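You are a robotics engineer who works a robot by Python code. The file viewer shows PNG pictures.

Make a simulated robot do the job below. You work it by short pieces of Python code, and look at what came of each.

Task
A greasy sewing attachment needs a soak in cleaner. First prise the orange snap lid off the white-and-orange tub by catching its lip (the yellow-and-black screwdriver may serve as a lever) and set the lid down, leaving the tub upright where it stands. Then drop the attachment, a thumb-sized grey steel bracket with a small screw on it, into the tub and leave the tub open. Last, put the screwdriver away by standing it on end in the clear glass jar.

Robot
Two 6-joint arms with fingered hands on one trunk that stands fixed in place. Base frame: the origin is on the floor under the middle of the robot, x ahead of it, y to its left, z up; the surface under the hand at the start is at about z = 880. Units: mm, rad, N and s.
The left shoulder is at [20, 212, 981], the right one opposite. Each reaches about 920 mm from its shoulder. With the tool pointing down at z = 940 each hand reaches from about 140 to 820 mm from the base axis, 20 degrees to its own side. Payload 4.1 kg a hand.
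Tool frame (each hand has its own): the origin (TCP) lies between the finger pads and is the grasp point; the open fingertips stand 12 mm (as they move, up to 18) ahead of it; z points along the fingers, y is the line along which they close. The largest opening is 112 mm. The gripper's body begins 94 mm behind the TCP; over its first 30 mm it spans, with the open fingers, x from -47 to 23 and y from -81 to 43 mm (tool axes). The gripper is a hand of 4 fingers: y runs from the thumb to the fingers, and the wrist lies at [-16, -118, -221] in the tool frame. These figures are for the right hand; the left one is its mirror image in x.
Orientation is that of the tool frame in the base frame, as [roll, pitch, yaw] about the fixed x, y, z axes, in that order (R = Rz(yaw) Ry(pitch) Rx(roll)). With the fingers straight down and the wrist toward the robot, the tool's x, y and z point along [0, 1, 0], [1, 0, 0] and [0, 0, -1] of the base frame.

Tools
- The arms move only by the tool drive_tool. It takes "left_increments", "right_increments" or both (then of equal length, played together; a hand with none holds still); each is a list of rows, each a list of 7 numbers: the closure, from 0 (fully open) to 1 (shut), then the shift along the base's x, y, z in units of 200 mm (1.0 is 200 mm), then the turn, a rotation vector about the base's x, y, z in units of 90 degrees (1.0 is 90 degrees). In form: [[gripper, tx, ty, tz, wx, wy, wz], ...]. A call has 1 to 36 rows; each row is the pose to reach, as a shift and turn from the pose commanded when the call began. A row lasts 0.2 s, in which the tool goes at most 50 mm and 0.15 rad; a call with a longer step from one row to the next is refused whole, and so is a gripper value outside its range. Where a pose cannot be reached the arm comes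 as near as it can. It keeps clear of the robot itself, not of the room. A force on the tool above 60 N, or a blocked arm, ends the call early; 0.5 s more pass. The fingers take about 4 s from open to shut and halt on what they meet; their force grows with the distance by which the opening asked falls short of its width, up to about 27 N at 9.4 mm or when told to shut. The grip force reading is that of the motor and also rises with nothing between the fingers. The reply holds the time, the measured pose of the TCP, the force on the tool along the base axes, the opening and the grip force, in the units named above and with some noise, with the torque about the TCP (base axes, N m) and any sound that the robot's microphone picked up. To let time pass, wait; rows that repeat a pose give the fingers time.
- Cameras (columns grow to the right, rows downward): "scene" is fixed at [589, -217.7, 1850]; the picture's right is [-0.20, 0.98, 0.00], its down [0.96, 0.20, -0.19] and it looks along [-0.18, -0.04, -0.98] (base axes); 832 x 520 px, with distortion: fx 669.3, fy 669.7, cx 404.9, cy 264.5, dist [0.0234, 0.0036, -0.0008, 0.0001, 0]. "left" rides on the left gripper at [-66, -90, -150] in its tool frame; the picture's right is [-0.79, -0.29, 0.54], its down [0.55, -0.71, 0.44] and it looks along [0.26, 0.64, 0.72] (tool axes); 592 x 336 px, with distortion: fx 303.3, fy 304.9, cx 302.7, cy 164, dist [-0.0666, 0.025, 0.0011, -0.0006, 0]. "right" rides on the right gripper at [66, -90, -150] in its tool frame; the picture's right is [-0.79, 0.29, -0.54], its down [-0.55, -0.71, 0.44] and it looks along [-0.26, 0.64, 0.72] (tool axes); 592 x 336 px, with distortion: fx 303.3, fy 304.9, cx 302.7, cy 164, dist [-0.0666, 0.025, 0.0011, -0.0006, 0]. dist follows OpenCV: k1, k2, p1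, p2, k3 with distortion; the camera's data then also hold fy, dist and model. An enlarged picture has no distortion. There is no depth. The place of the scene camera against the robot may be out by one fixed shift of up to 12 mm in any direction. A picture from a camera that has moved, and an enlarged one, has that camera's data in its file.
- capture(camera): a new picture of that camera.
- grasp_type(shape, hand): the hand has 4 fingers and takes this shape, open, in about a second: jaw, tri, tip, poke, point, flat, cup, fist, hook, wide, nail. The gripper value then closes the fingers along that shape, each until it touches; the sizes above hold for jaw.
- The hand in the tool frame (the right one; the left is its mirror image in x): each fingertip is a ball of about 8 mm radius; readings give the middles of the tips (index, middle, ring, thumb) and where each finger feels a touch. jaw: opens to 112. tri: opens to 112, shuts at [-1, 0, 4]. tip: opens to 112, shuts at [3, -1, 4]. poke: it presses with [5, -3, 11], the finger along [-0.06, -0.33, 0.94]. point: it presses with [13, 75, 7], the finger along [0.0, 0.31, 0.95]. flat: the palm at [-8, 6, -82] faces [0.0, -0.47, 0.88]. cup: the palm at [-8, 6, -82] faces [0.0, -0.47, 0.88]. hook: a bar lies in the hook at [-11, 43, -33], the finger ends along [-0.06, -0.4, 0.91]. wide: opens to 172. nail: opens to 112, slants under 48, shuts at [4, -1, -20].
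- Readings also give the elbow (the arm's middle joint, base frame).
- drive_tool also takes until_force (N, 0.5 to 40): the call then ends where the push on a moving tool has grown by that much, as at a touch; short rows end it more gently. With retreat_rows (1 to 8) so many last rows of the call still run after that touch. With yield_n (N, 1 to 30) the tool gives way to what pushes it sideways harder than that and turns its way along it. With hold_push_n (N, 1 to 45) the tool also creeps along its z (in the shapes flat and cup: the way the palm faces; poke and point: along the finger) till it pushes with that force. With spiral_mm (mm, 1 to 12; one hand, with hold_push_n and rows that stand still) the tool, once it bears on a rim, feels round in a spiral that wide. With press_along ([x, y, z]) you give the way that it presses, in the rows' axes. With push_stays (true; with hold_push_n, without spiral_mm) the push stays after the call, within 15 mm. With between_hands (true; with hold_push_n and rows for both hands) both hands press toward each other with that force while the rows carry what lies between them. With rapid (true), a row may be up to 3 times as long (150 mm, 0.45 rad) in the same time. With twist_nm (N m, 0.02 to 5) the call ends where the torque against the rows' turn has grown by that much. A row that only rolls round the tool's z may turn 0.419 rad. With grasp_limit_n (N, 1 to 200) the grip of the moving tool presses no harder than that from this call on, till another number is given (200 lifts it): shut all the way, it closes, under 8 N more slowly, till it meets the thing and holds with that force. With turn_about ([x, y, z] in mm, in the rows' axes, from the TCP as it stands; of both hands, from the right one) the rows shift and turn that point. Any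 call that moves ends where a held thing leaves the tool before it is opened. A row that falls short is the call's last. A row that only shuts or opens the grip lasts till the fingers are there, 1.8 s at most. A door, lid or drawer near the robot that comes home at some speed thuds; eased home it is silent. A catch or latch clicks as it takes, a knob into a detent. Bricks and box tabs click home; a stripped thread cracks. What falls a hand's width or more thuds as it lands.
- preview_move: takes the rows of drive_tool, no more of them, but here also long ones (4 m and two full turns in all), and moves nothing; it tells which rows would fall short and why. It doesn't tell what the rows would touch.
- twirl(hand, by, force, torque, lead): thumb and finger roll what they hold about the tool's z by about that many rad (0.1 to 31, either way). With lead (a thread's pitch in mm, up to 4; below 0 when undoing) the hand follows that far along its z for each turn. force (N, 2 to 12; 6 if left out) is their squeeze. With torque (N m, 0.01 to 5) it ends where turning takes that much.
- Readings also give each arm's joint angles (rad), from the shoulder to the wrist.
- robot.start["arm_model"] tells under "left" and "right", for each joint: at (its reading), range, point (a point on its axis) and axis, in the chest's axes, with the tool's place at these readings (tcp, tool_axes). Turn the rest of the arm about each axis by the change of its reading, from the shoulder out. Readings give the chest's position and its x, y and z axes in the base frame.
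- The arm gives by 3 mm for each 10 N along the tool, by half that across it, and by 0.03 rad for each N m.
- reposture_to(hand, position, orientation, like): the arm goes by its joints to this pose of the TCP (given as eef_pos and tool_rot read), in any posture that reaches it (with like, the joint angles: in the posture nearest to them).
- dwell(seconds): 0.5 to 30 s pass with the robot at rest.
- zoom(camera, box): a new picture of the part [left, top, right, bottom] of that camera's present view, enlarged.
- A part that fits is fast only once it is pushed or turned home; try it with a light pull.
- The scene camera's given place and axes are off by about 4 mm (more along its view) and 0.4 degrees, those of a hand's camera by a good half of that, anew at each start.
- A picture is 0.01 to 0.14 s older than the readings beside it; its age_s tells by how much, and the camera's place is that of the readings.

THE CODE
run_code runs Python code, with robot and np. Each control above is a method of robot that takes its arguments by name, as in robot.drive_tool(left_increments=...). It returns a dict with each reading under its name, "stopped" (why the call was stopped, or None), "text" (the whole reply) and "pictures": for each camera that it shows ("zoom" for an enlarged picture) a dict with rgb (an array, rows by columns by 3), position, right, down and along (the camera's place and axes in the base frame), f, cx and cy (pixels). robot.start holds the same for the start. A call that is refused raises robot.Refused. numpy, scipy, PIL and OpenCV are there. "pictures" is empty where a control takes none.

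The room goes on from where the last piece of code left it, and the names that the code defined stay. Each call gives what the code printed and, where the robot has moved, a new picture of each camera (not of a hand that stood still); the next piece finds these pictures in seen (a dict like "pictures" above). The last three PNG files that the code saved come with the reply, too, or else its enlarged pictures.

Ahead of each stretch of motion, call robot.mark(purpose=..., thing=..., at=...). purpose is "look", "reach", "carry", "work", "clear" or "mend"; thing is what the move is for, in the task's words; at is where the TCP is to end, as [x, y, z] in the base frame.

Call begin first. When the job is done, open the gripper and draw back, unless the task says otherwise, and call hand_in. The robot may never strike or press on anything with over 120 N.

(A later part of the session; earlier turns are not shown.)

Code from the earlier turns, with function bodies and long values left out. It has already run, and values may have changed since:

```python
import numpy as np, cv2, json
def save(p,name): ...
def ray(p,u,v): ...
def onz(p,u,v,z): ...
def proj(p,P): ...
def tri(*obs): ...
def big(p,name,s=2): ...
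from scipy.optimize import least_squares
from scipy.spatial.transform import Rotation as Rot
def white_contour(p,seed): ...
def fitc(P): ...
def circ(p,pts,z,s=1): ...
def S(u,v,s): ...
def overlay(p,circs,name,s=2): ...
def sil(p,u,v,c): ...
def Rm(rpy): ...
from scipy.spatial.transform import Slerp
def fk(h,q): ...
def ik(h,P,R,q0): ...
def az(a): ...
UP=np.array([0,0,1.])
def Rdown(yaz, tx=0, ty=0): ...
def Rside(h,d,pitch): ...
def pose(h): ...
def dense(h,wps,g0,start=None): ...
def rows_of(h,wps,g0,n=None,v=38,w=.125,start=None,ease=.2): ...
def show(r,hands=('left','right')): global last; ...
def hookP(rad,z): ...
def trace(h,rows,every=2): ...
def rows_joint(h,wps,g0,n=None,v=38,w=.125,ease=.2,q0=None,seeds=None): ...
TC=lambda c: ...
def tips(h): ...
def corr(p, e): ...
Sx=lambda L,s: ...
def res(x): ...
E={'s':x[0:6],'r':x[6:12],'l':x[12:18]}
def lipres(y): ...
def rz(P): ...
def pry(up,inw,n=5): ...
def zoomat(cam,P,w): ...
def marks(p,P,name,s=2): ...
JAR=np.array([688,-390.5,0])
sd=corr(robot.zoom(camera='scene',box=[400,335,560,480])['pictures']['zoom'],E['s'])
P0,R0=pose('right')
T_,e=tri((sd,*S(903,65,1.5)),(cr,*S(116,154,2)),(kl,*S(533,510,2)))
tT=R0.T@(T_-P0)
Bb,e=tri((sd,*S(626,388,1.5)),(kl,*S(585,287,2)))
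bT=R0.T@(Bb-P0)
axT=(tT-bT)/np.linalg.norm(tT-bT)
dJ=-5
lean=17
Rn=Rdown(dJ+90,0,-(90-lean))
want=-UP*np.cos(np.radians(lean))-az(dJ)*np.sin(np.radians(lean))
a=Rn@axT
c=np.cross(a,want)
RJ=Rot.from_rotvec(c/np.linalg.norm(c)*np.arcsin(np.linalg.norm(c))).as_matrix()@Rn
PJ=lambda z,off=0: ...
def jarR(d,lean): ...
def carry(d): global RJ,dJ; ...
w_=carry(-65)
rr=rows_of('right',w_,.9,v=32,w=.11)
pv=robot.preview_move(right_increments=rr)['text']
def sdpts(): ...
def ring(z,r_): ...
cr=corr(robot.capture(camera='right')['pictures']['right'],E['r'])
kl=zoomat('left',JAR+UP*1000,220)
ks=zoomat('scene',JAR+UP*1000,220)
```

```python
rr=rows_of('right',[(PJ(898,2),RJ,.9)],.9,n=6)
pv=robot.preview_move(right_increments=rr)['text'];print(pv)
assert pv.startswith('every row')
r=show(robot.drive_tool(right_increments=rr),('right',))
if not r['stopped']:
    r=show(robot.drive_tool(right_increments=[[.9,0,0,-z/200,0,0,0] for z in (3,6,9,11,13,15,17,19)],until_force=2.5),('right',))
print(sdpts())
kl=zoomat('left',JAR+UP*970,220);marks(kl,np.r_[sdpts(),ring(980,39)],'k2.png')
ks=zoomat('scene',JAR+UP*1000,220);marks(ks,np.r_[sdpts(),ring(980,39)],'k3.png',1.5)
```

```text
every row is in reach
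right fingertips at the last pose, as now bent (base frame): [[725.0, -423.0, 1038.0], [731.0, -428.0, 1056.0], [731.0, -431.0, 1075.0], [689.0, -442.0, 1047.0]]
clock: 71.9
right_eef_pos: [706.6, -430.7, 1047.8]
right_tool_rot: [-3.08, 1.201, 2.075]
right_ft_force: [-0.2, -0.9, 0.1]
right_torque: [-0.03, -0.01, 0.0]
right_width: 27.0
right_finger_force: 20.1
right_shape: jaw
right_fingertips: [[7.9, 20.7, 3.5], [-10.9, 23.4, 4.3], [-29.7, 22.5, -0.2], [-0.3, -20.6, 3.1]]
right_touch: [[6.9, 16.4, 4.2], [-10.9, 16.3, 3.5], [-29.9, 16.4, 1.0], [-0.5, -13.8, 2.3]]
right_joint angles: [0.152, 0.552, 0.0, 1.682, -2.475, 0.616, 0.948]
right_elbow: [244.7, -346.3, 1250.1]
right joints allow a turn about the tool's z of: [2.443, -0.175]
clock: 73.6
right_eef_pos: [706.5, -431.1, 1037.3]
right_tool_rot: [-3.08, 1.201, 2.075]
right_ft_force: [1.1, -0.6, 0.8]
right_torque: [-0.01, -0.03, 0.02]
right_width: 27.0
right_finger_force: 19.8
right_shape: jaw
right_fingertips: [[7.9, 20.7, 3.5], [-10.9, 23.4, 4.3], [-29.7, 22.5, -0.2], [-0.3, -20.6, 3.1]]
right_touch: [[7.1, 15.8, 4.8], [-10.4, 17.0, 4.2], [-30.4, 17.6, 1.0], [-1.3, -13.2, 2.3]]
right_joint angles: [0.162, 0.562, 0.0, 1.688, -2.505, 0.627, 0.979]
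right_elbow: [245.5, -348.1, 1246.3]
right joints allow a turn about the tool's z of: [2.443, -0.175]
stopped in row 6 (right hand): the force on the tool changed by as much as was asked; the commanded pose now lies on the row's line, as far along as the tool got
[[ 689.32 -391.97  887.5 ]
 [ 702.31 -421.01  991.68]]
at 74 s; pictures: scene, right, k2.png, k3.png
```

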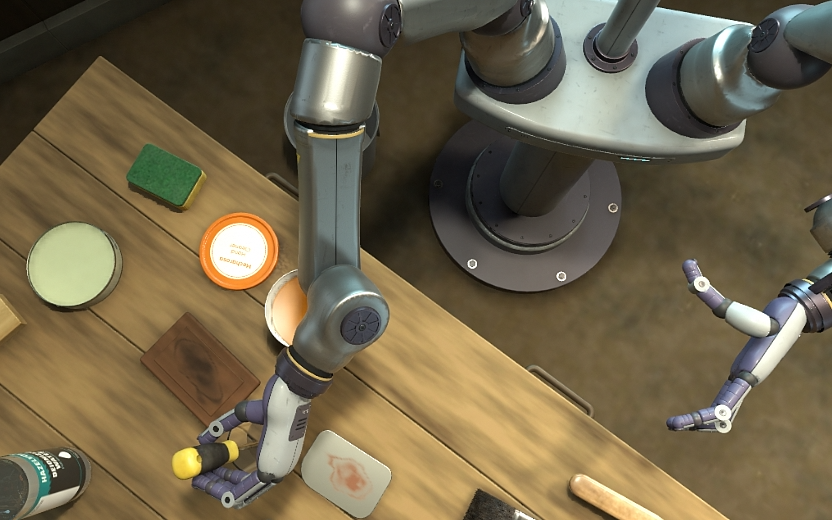

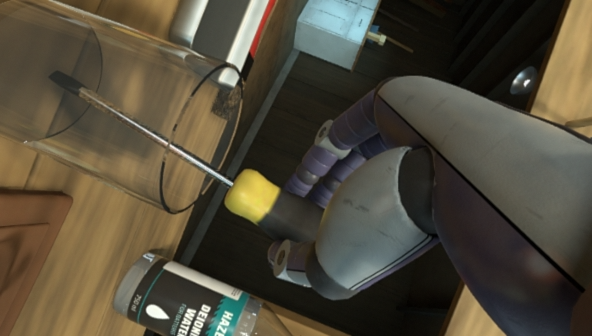

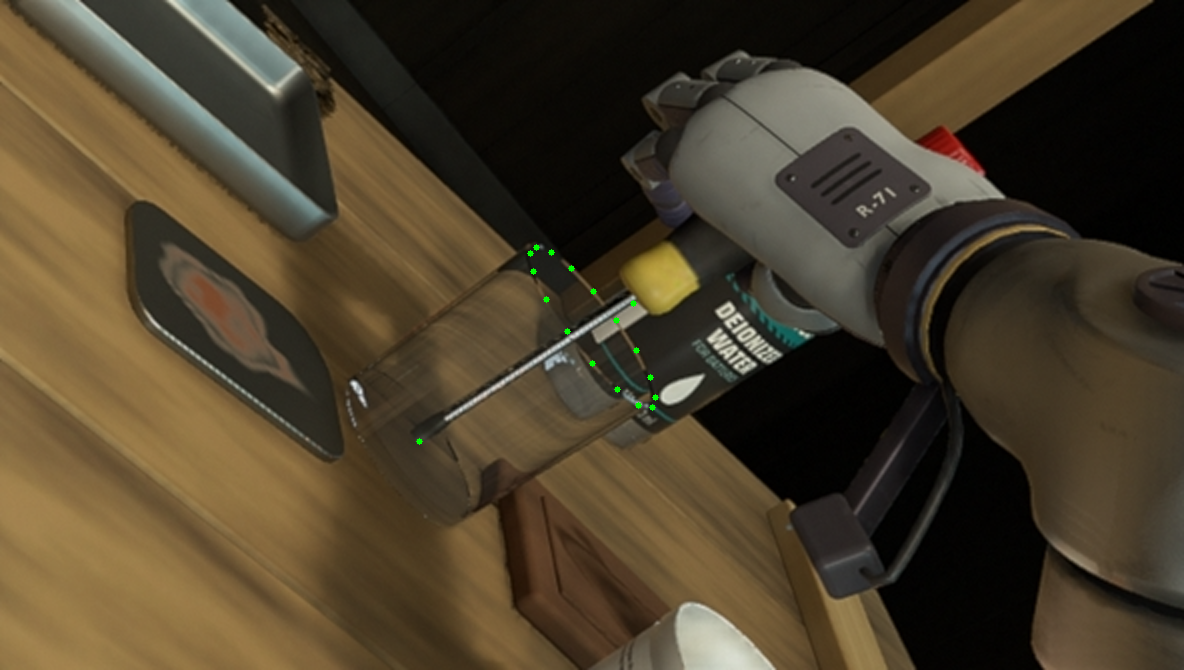

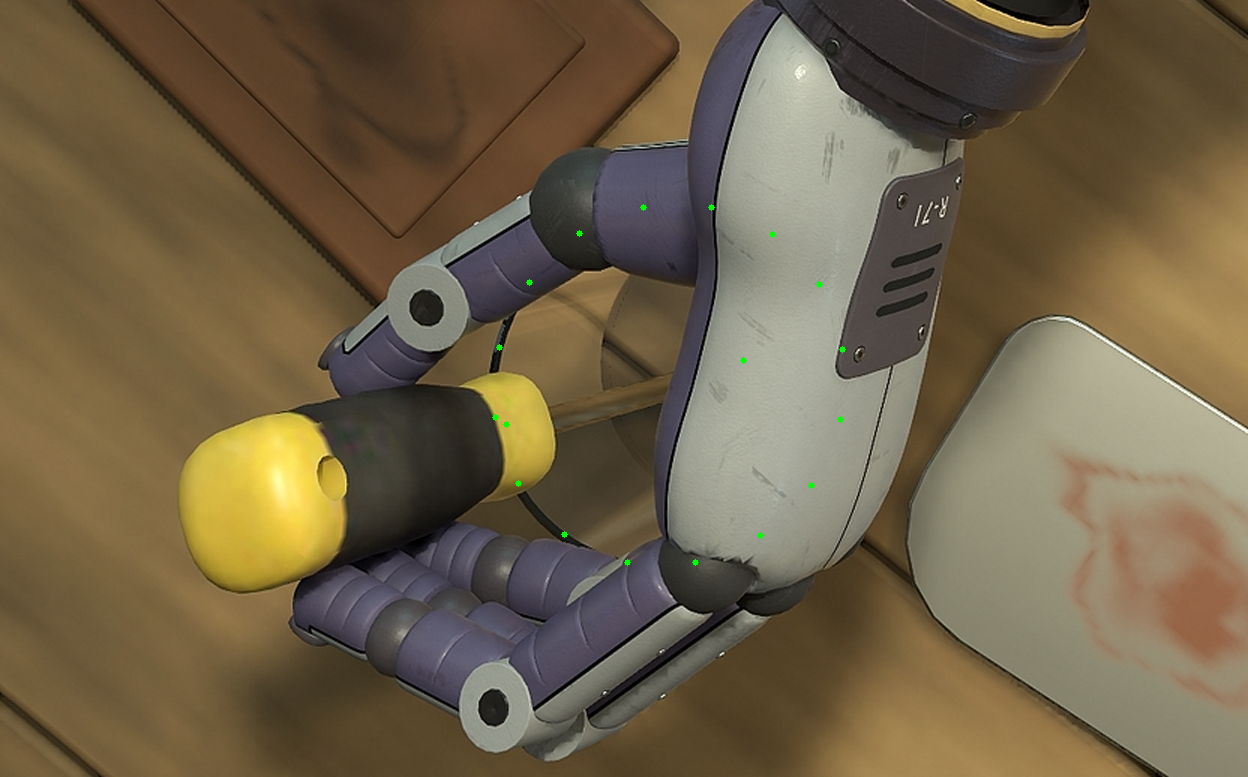

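```python
P0,R0=pose('right');Tp=sdpts()[0]
def leanrow(g,deg):
    rv=az(dJ+90)*np.radians(deg);d=Rot.from_rotvec(rv).apply(P0-Tp)-(P0-Tp);return [g,*(d/200),*(rv/(np.pi/2))]
rr=[leanrow(.9,1.2),leanrow(.9,2.4),leanrow(.82,2.4),leanrow(.76,2.4),leanrow(.71,2.4),leanrow(.66,2.4),leanrow(.6,2.4),leanrow(.54,2.4)]
robot.mark(purpose='clear',thing='yellow-and-black screwdriver',at=[650,-310,1110])
r=show(robot.drive_tool(right_increments=rr),('right',))
kl=zoomat('left',JAR+UP*970,220);marks(kl,np.r_[sdpts(),ring(980,39)],'k2.png')
ks=zoomat('scene',JAR+UP*1000,220);marks(ks,np.r_[sdpts(),ring(980,39)],'k3.png',1.5)
```

```text
clock: 76.1
right_eef_pos: [709.5, -435.9, 1036.7]
right_tool_rot: [-3.088, 1.157, 2.067]
right_ft_force: [0.0, 0.4, 0.5]
right_mean force: [0.07, -0.06, -0.23]
right_torque: [-0.02, 0.01, 0.0]
right_width: 50.7
right_finger_force: 0.1
right_shape: jaw
right_fingertips: [[9.2, 32.3, 5.5], [-11.2, 33.0, 5.4], [-30.5, 33.7, 0.6], [-0.4, -35.0, 2.6]]
right_joint angles: [0.168, 0.564, 0.0, 1.658, -2.454, 0.574, 0.951]
right_elbow: [245.1, -346.5, 1247.5]
right joints allow a turn about the tool's z of: [2.443, -0.175]
at 76 s; pictures: scene, right, k2.png, k3.png
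```

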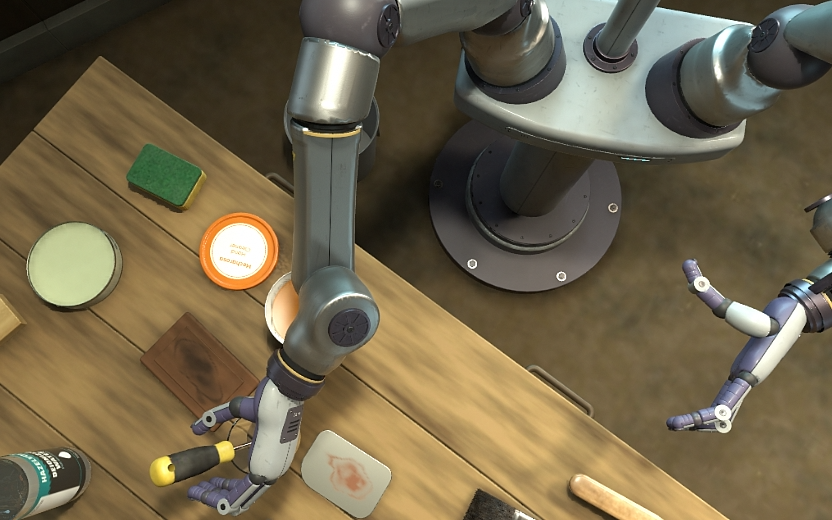

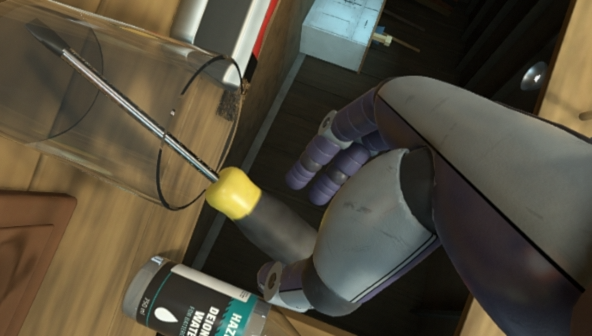

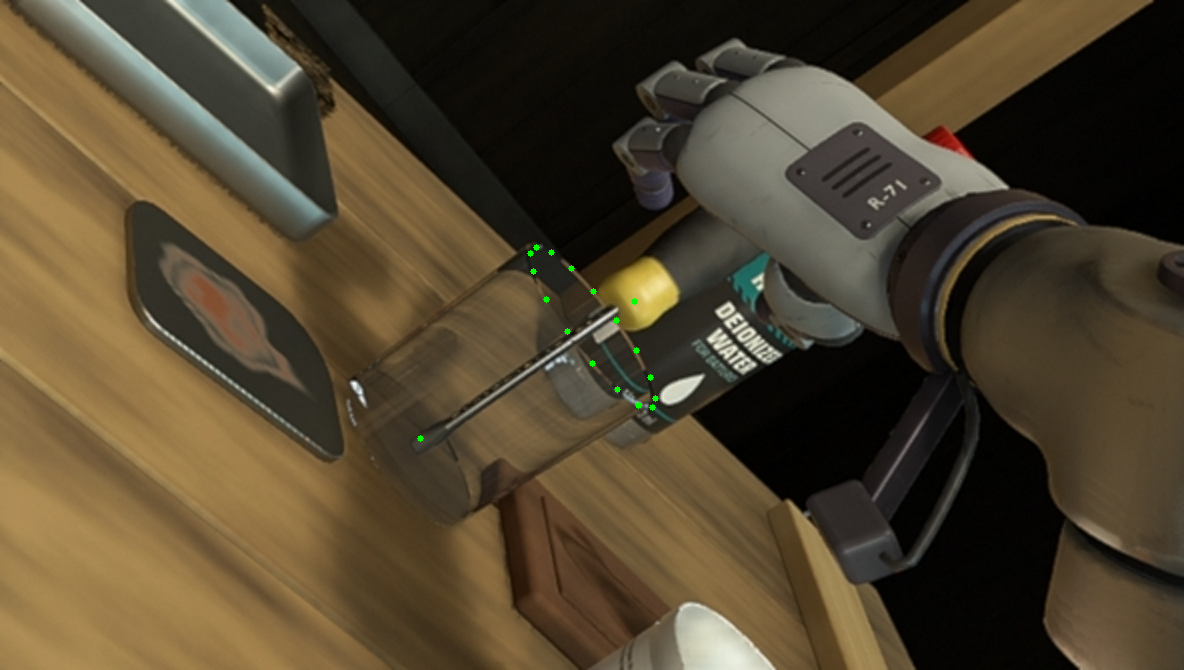

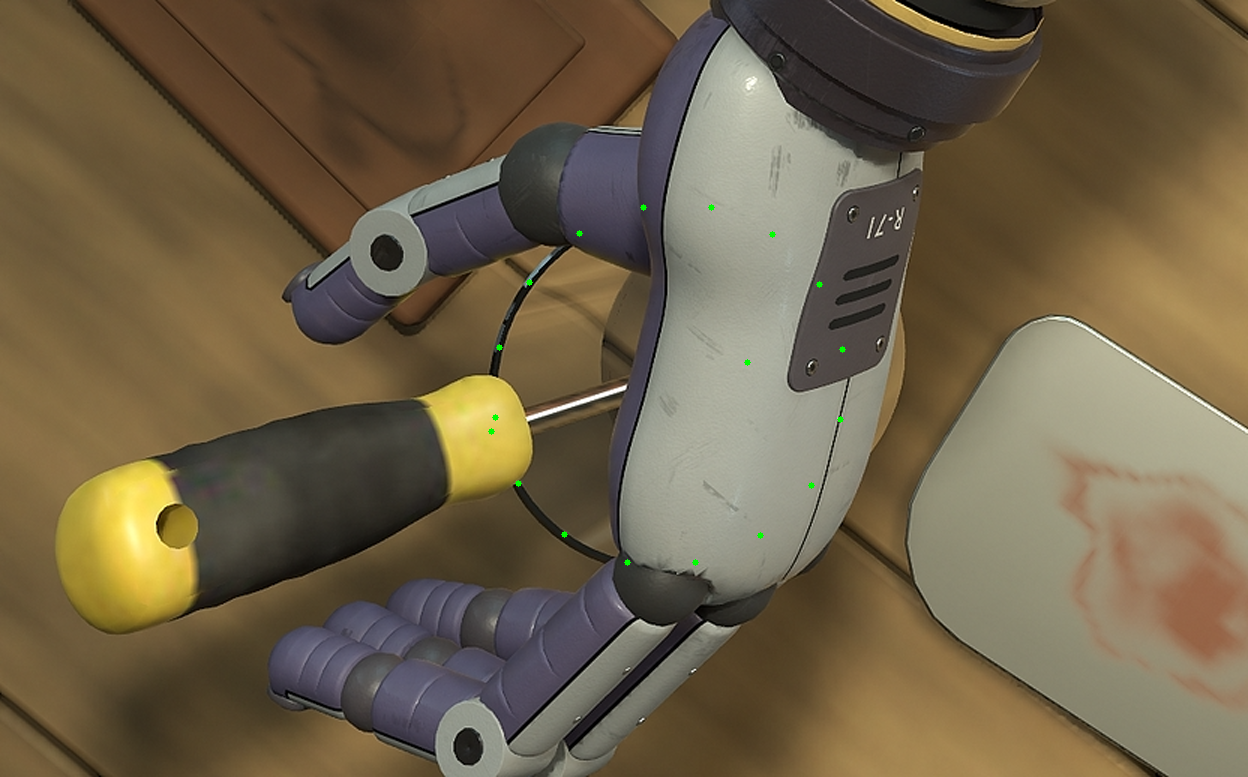

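```python
ks0=ks
P0,R0=pose('right');PE=np.array([610,-300,1160.])
robot.mark(purpose='clear',thing='yellow-and-black screwdriver',at=PE.tolist())
rr=rows_of('right',[(P0-R0[:,2]*60+UP*8,R0,.35),(PE,Rdown(20,0,-55),0)],.54,n=10)
pv=robot.preview_move(right_increments=rr)['text'];print(pv)
assert pv.startswith('every row')
r=show(robot.drive_tool(right_increments=rr),('right',))
ka=zoomat('scene',JAR+UP*1000,220)
r=show(robot.dwell(seconds=2),('right',))
ks=zoomat('scene',JAR+UP*1000,220);marks(ks,ring(980,39),'k3.png',1.5)
def ycen(p):
    im=p['rgb'].astype(int);m=(im[...,0]>200)&(im[...,1]>175)&(im[...,2]<130);m[:,200:]=False;return np.argwhere(m).mean(0)
print(ycen(ks0),ycen(ka),ycen(ks))
kl=zoomat('left',JAR+UP*970,220);big(kl,'k2.png')
cr=corr(robot.capture(camera='right')['pictures']['right'],E['r']);big(cr,'k.png')
```

```text
every row is in reach
right fingertips at the last pose, as now bent (base frame): [[640.0, -288.0, 1149.0], [644.0, -299.0, 1166.0], [648.0, -306.0, 1185.0], [578.0, -315.0, 1158.0]]
clock: 78.4
right_eef_pos: [609.5, -300.7, 1159.3]
right_tool_rot: [-3.136, 0.967, 1.927]
right_ft_force: [-1.4, -0.6, 0.1]
right_torque: [0.03, -0.03, -0.02]
right_width: 112.1
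right_finger_force: 0.1
right_shape: jaw
right_fingertips: [[12.0, 63.3, 2.7], [-10.5, 64.1, 5.5], [-34.1, 64.7, 0.8], [-0.1, -64.0, 1.1]]
right_joint angles: [-0.314, 0.314, 0.0, 1.782, -1.628, 0.864, 0.515]
right_elbow: [162.3, -286.5, 1318.7]
right joints allow a turn about the tool's z of: [2.094, -1.222]
clock: 80.4
right_eef_pos: [609.7, -300.5, 1159.4]
right_tool_rot: [-3.136, 0.967, 1.927]
right_ft_force: [0.6, 0.3, -0.3]
right_mean force: [-0.09, 0.05, 0.16]
right_torque: [-0.01, -0.02, 0.02]
right_width: 112.2
right_finger_force: 0.0
right_shape: jaw
right_fingertips: [[12.0, 63.3, 2.7], [-10.5, 64.1, 5.5], [-34.1, 64.7, 0.8], [-0.1, -64.0, 1.1]]
right_joint angles: [-0.314, 0.314, 0.0, 1.782, -1.63, 0.864, 0.515]
right_elbow: [162.3, -286.5, 1318.7]
[353.57  92.19] [354.48  92.2 ] [354.36  92.23]
at 80 s; pictures: scene, right, k3.png, k2.png, k.png
```

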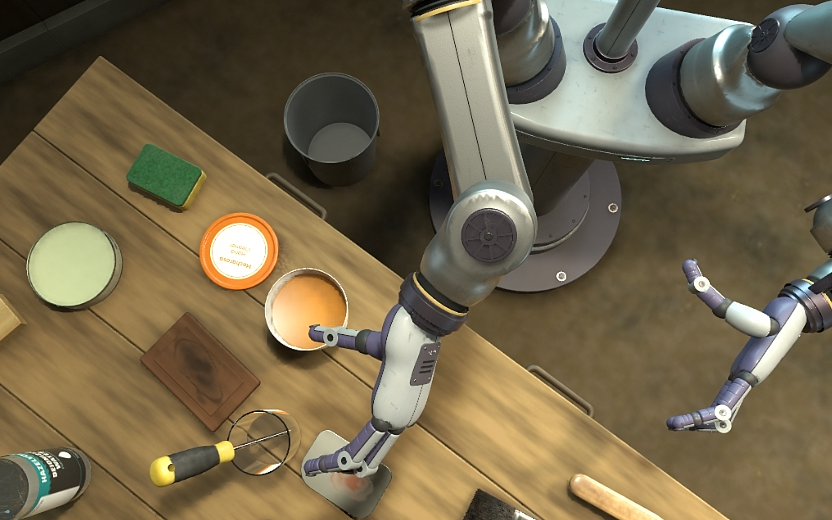

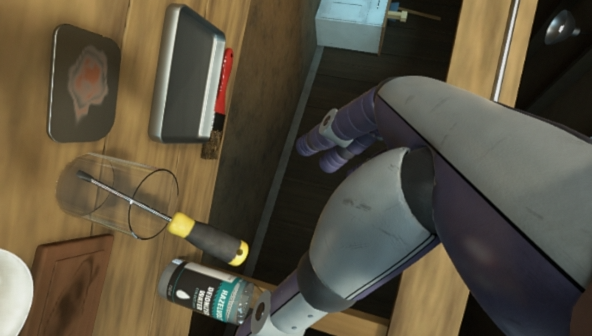

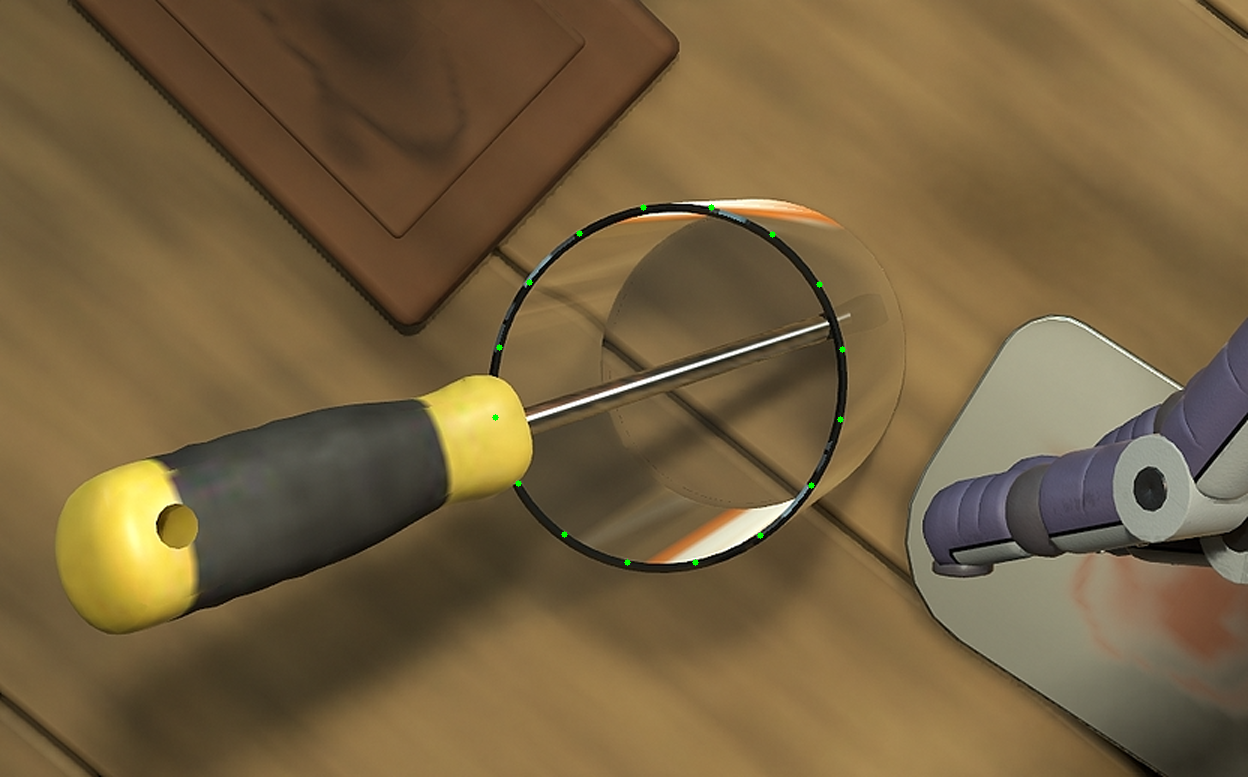

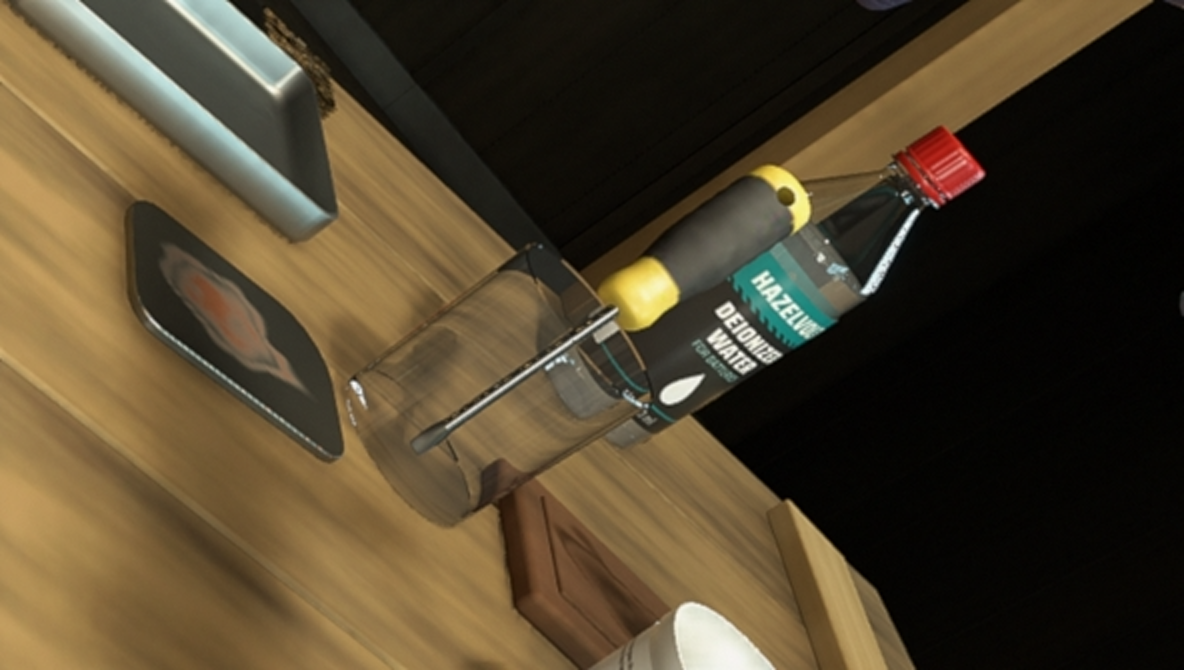

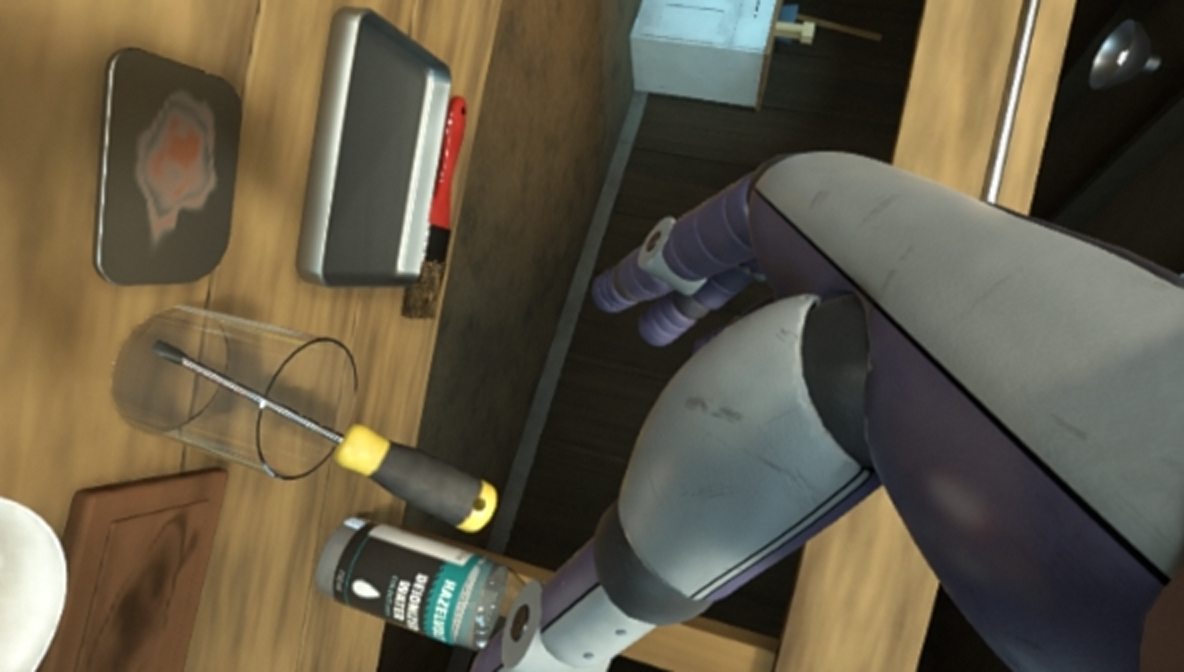

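```python
T2,e=tri((ks,*S(884,310,1.5)),(kl,*S(413,446,2)),(cr,*S(155,346,2)));print(T2,e)
B2,e=tri((kl,*S(617,311,2)),(cr,*S(343,441,2)),(ks,*S(492,431,1.5)));print(B2,e)
E2,e=tri((kl,*S(797,190,2)),(cr,*S(489,512,2)),(ks,*S(90,560,1.5)));print(E2,e)
for X in (B2,E2):
    v=X-T2;print(np.linalg.norm(v),np.degrees(np.arccos(v[2]/np.linalg.norm(v))))
print(np.linalg.norm(T2[:2]-JAR[:2]),np.linalg.norm(B2[:2]-JAR[:2]))
kr=zoomat('right',JAR+UP*960,260);big(kr,'k.png')
```

```text
[ 670.51 -359.67  898.95] [0.9, 1.2, 1.4]
[ 705.9  -425.56  982.67] [0.2, 0.6, 0.4]
[ 734.27 -478.5  1065.79] [0.6, 0.3, 0.4]
112.25641008942229 41.77668311061692
214.51976444447297 38.94766839560121
35.44348540353367 39.363160218458965
at 80 s; pictures: k.png
```

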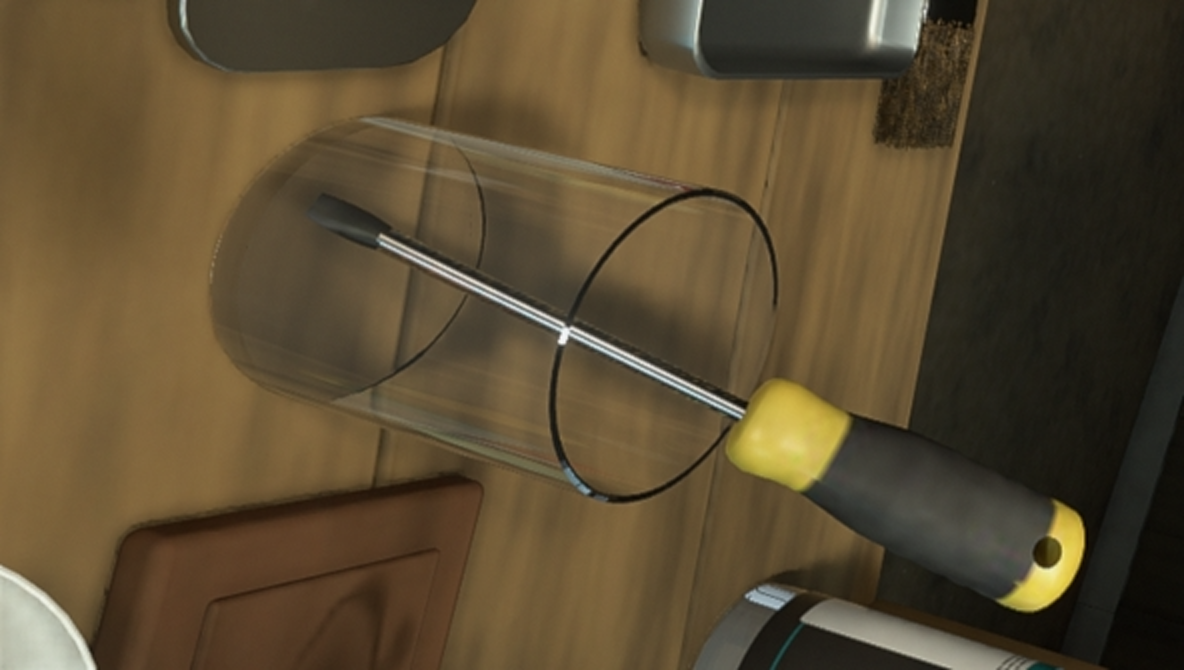

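```python
u=(E2-T2)/np.linalg.norm(E2-T2);dS=np.degrees(np.arctan2(u[1],u[0]));tl=np.degrees(np.arccos(u[2]))+.5;print(dS,tl)
RG2=Rdown(dS+90,0,-(90-tl-14))
G2=T2+u*157-RG2@np.array([0,.5,3.5]);print(G2,RG2.T@(-u))
robot.mark(purpose='mend',thing='yellow-and-black screwdriver',at=G2.round().tolist())
rr=rows_of('right',[(G2-RG2[:,2]*55,RG2,.4),(G2,RG2,.52)],0,n=11)
pv=robot.preview_move(right_increments=rr)['text'];print(pv);trace('right',rr,5)
assert pv.startswith('every row')
r=show(robot.drive_tool(right_increments=rr),('right',))
ks=zoomat('scene',JAR+UP*1000+az(dS)*20,220);marks(ks,tips('right'),'k3.png',1.5)
kr=zoomat('right',G2,400);marks(kr,np.r_[tips('right'),[T2+u*157,T2+u*110]],'k.png')
```

```text
-61.7810869845681 39.44766839560121
[ 715.75 -445.04 1023.87] [ 0.97 -0.    0.25]
every row is in reach
right fingertips at the last pose, as now bent (base frame): [[768.0, -409.0, 1014.0], [777.0, -425.0, 1026.0], [785.0, -440.0, 1043.0], [660.0, -476.0, 1022.0]]
0 [ 614. -305. 1158.] [-0.3   0.32  0.    1.77 -1.61  0.84  0.49] 0.0 [[164.0, -287.0, 1318.0], [444.0, -187.0, 1300.0]]
5 [ 681. -387. 1099.] [-0.06  0.48  0.    1.35 -0.9   0.56 -0.22] 0.0 [[224.0, -307.0, 1280.0], [519.0, -331.0, 1283.0]]
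10 [ 716. -445. 1024.] [ 0.09  0.64  0.    1.19 -0.69  0.45 -0.47] 0.0 [[270.0, -327.0, 1235.0], [556.0, -396.0, 1212.0]]
clock: 83.1
right_eef_pos: [715.5, -444.9, 1022.9]
right_tool_rot: [-3.139, 0.639, 2.064]
right_ft_force: [0.2, -0.3, 0.2]
right_torque: [0.0, 0.0, -0.02]
right_width: 52.9
right_finger_force: 0.1
right_shape: jaw
right_fingertips: [[8.5, 31.5, 4.2], [-11.2, 33.5, 3.1], [-31.3, 36.1, 0.5], [-0.1, -35.3, 2.7]]
right_joint angles: [0.086, 0.637, 0.0, 1.189, -0.688, 0.461, -0.475]
right_elbow: [270.4, -328.1, 1234.4]
right joints allow a turn about the tool's z of: [0.0, 0.0]
at 83 s; pictures: scene, right, k3.png, k.png
```

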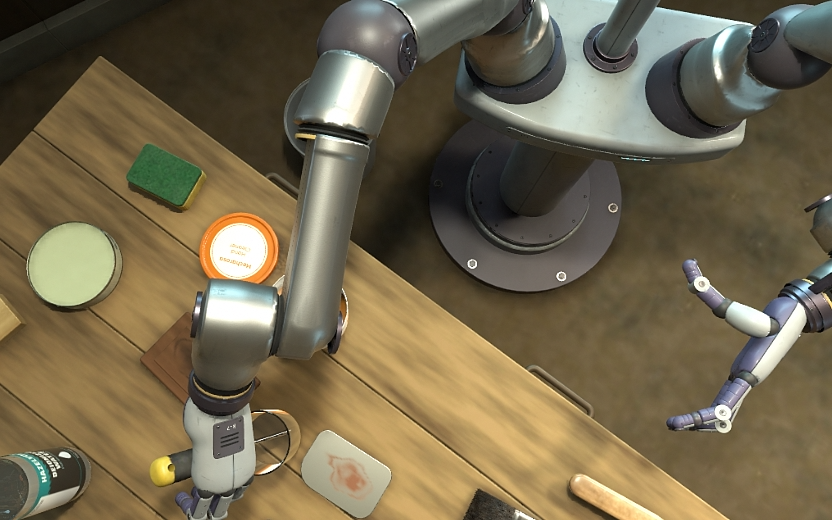

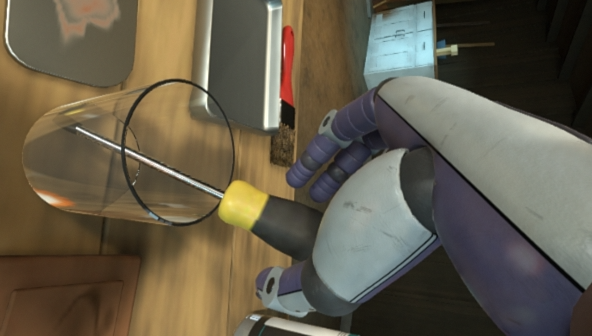

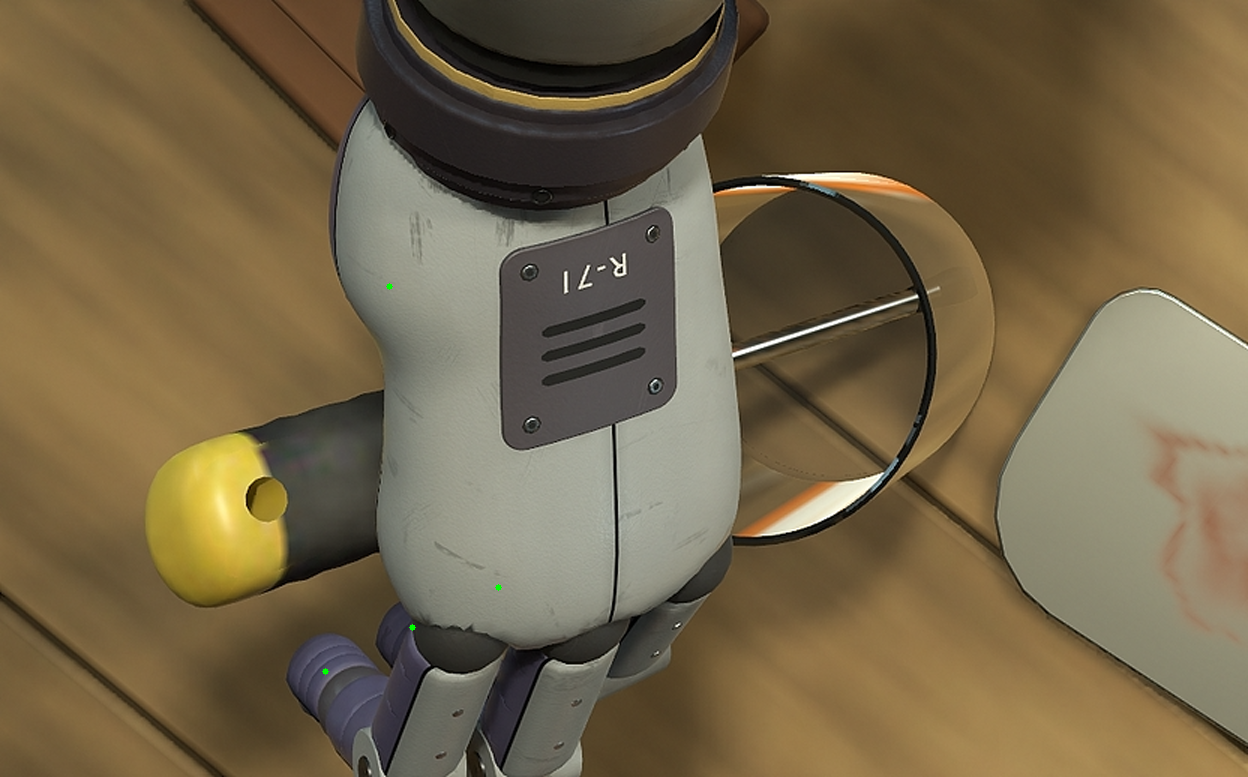

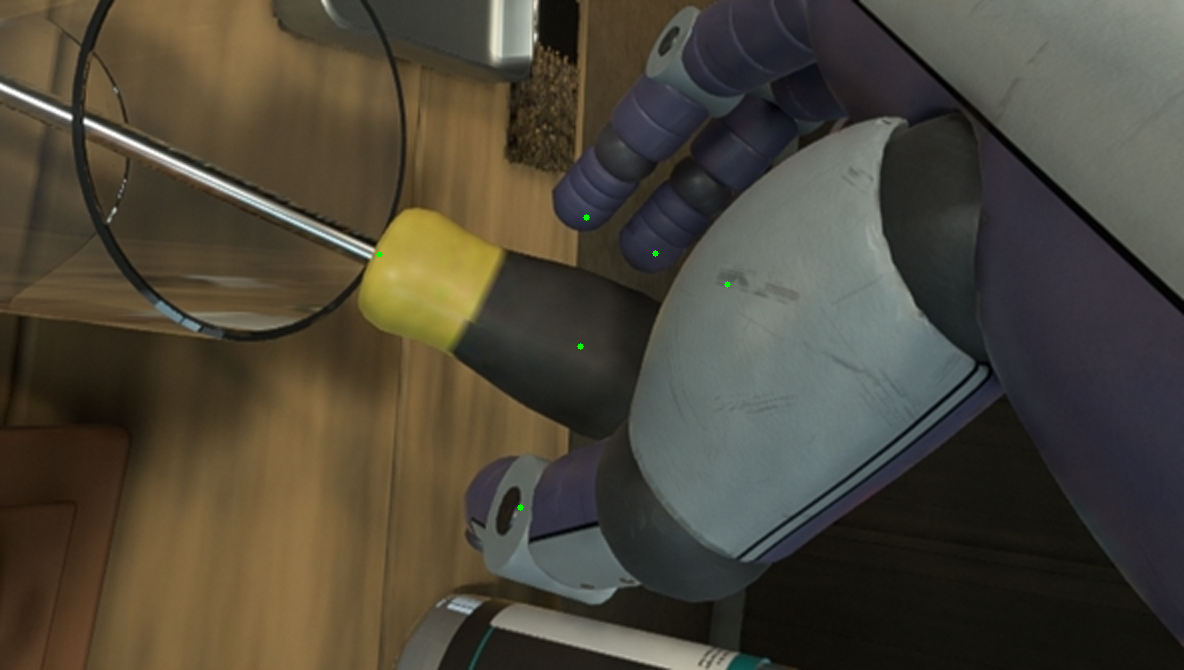

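```python
r=show(robot.drive_tool(right_increments=[[g,0,0,0,0,0,0] for g in (.58,.64,.7,.76,.83,.9,.9)],grasp_limit_n=16),('right',))
P0,R0=pose('right')
tT=R0.T@(T2-P0);bT=R0.T@(T2+u*109-P0);axT=-R0.T@u
def sdpose(tilt,rimr,ztip):
    R=Rot.from_rotvec(az(dS+90)*np.radians(tilt-(tl-.5))).as_matrix()@R0
    tip=JAR+az(dS)*(rimr-(980-ztip)*np.tan(np.radians(tilt)))+UP*ztip
    return tip-R@tT,R,.9
rr=rows_of('right',[sdpose(34,28,903),sdpose(20,27,900),sdpose(7,28,897)],.9,n=8)
pv=robot.preview_move(right_increments=rr)['text'];print(pv);trace('right',rr,2)
P,R,_=sdpose(7,35,887);print('cam',P+R@[66,-90,-150])
if pv.startswith('every row') and 22<r['right_width']<38:
    robot.mark(purpose='mend',thing='yellow-and-black screwdriver',at=P.round().tolist())
    r=show(robot.drive_tool(right_increments=rr),('right',))
print(sdpts())
kl=zoomat('left',JAR+UP*970,220);marks(kl,np.r_[sdpts(),ring(980,39)],'k2.png')
ks=zoomat('scene',JAR+UP*1000,180);marks(ks,np.r_[sdpts(),ring(980,39)],'k3.png',1.5)
kr=zoomat('right',JAR+UP*960+az(dS)*25,380);marks(kr,np.r_[sdpts(),ring(980,39)],'k.png')
```

```text
clock: 85.8
right_eef_pos: [715.4, -445.0, 1022.8]
right_tool_rot: [-3.139, 0.639, 2.064]
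right_ft_force: [-0.7, -0.1, -0.2]
right_mean force: [-0.15, 0.0, -0.02]
right_torque: [0.01, -0.01, 0.04]
right_width: 29.6
right_finger_force: 16.4
right_shape: jaw
right_fingertips: [[8.0, 21.8, 3.4], [-10.5, 23.6, 4.4], [-29.7, 22.0, -0.3], [0.6, -20.4, 2.7]]
right_touch: [[7.6, 16.9, 3.7], [-10.5, 16.5, 4.1], [-31.0, 15.9, 0.1], [0.1, -14.7, 2.1]]
right_joint angles: [0.086, 0.637, 0.0, 1.189, -0.688, 0.461, -0.475]
right_elbow: [270.4, -328.1, 1234.4]
right joints allow a turn about the tool's z of: [0.0, 0.0]
every row is in reach
right fingertips at the last pose, as now bent (base frame): [[722.0, -412.0, 1045.0], [727.0, -417.0, 1063.0], [728.0, -420.0, 1082.0], [686.0, -432.0, 1053.0]]
0 [ 716. -445. 1027.] [ 0.09  0.62  0.    1.24 -0.79  0.42 -0.39] 0.0 [[266.0, -328.0, 1238.0], [554.0, -391.0, 1212.0]]
2 [ 715. -442. 1042.] [ 0.13  0.56  0.    1.47 -1.56  0.31  0.27] 0.0 [[246.0, -340.0, 1251.0], [539.0, -363.0, 1204.0]]
4 [ 709. -432. 1049.] [ 0.16  0.52  0.    1.6  -2.22  0.38  0.8 ] 0.0 [[235.0, -349.0, 1255.0], [521.0, -331.0, 1182.0]]
6 [ 704. -423. 1053.] [ 0.16  0.52  0.    1.69 -2.52  0.55  1.  ] 0.0 [[234.0, -349.0, 1256.0], [507.0, -304.0, 1155.0]]
7 [ 703. -421. 1053.] [ 0.16  0.52  0.    1.71 -2.56  0.58  1.02] 0.0 [[235.0, -349.0, 1255.0], [505.0, -300.0, 1150.0]]
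cam [ 549.6  -323.98 1036.62]
clock: 87.7
right_eef_pos: [702.9, -420.8, 1055.0]
right_tool_rot: [-3.136, 1.195, 2.067]
right_ft_force: [0.8, -0.6, -0.9]
right_torque: [-0.02, -0.01, 0.01]
right_width: 29.6
right_finger_force: 16.4
right_shape: jaw
right_fingertips: [[8.0, 21.8, 3.4], [-10.5, 23.6, 4.4], [-29.7, 22.0, -0.3], [0.6, -20.4, 2.7]]
right_touch: [[6.8, 16.0, 4.5], [-11.0, 16.3, 3.9], [-30.2, 15.7, 0.0], [0.3, -14.4, 2.1]]
right_joint angles: [0.155, 0.52, 0.0, 1.703, -2.539, 0.579, 1.005]
right_elbow: [232.8, -348.2, 1256.9]
right joints allow a turn about the tool's z of: [2.618, -0.175]
[[ 695.68 -405.92  898.92]
 [ 702.11 -417.74 1007.09]]
at 88 s; pictures: scene, right, k2.png, k3.png, k.png
```

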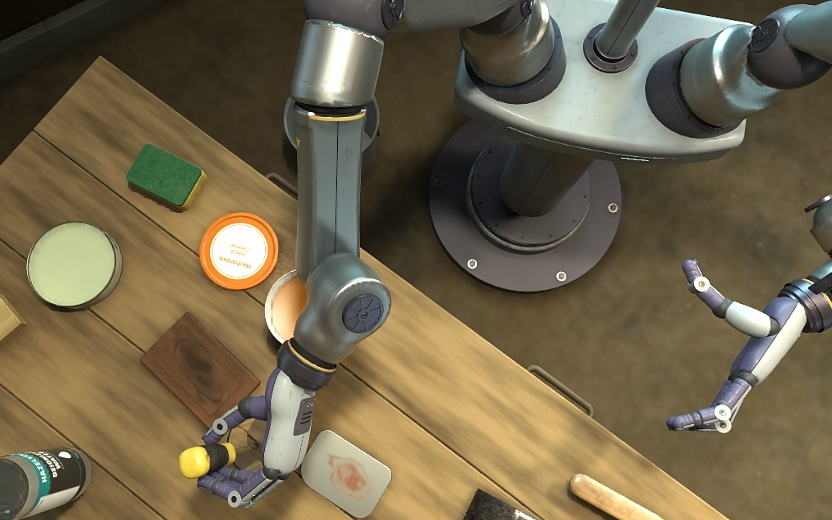

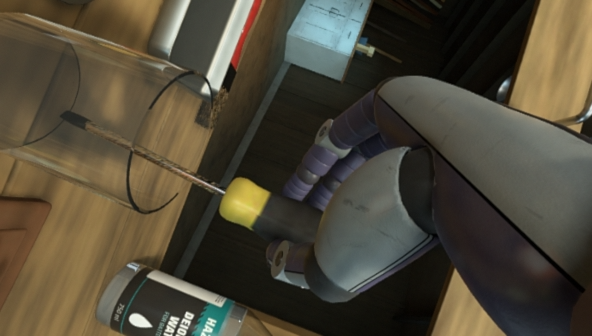

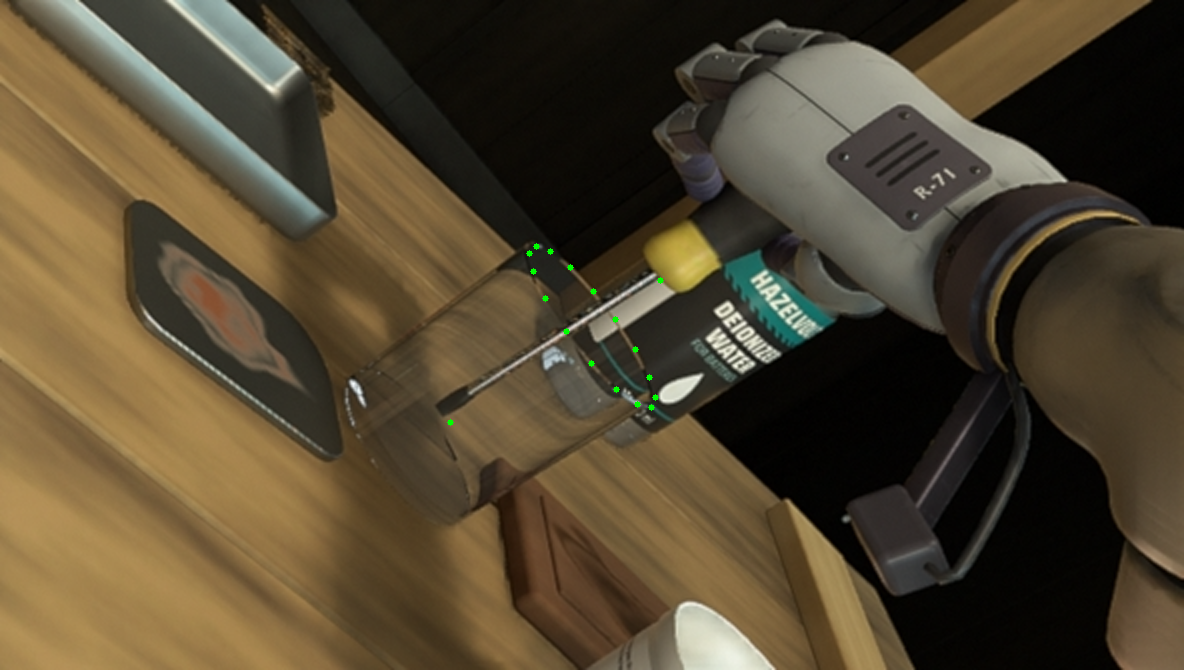

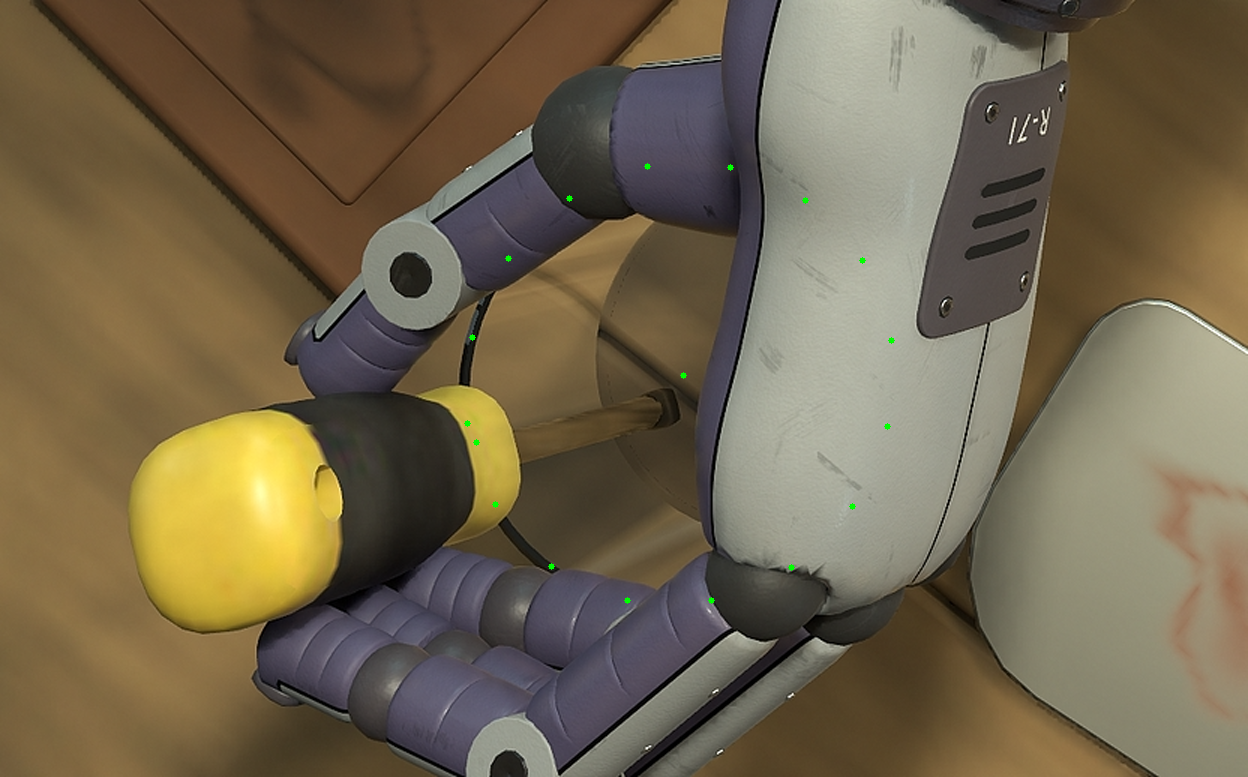

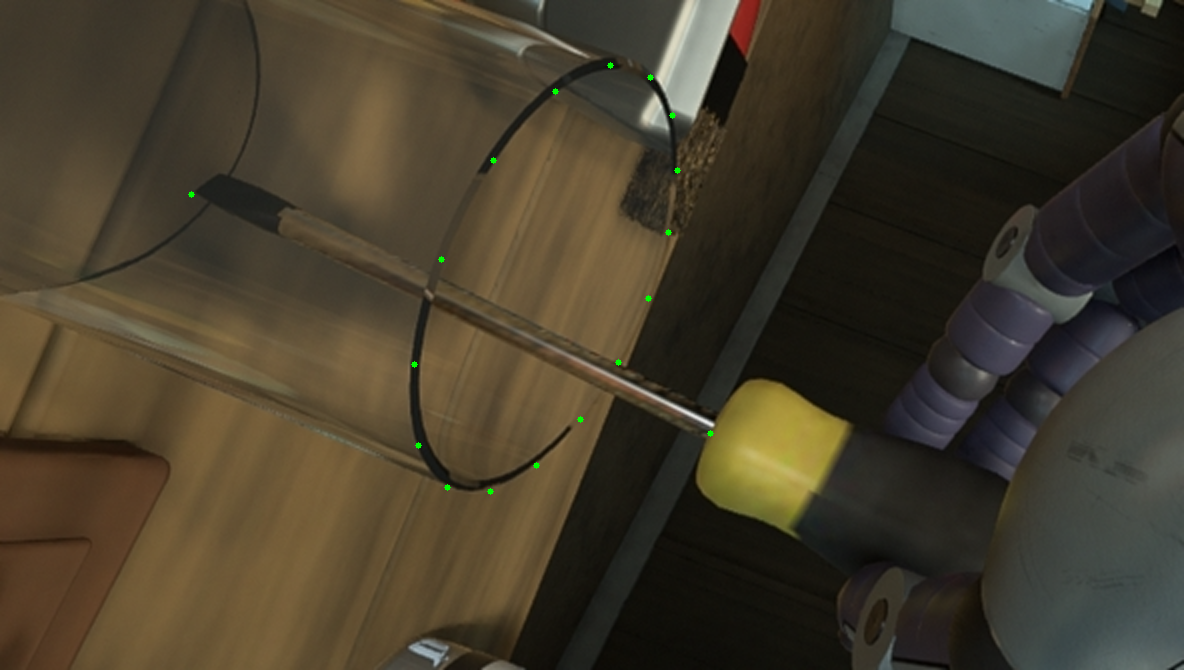

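```python
def fitaxis(tipobs,lineobs):
    def f(x):
        T=x[:3];v=np.r_[x[3:5],1];v/=np.linalg.norm(v);o_=[]
        for p,uv in tipobs:
            o,d=ray(p,*uv);o_+=list(np.cross(T-o,d))
        for p,uv in lineobs:
            o,d=ray(p,*uv);n=np.cross(d,v);o_.append((T-o)@n/np.linalg.norm(n))
        return o_
    s=least_squares(f,[700,-405,900,.05,-.1]);v=np.r_[s.x[3:5],1];return s.x[:3],v/np.linalg.norm(v),s.fun
def rep(T,v):
    e1=az(dS);e2=az(dS+90);Rr=T+v*(980-T[2])/v[2]-JAR
    print('tip',T,'rad,lat',round((T-JAR)@e1,1),round((T-JAR)@e2,1),'lean',round(np.degrees(np.arctan(v@e1/v[2])),2),'side',round(np.degrees(np.arctan(v@e2/v[2])),2),'at rim',round(Rr@e1,1),round(Rr@e2,1))
to={'l':(kl,S(440,410,2)),'s':(ks,S(675,406,1.5)),'r':(kr,S(208,183,2))}
lo={'l':[(kl,S(654,275,2))],'s':[(ks,S(519,446,1.5)),(ks,S(233,520,1.5))],'r':[(kr,S(713,424,2)),(kr,S(826,479,2))]}
for keys in ('ls','rs','lsr'):
    T3,v3,e=fitaxis([to[k_] for k_ in keys],sum([lo[k_] for k_ in keys],[]));rep(T3,v3);print(np.abs(e).max())
```

```text
tip [ 702.43 -406.23  897.06] rad,lat 20.7 5.3 lean 3.52 side -1.47 at rim 25.8 3.1
0.4691068612809772
tip [ 702.31 -406.36  895.84] rad,lat 20.7 5.1 lean 5.77 side -1.52 at rim 29.2 2.9
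0.2852249453399338
tip [ 702.33 -406.1   896.66] rad,lat 20.5 5.2 lean 5.96 side -1.56 at rim 29.2 3.0
0.5082122358626862
at 88 s; pictures: none, as the robot has not moved
```

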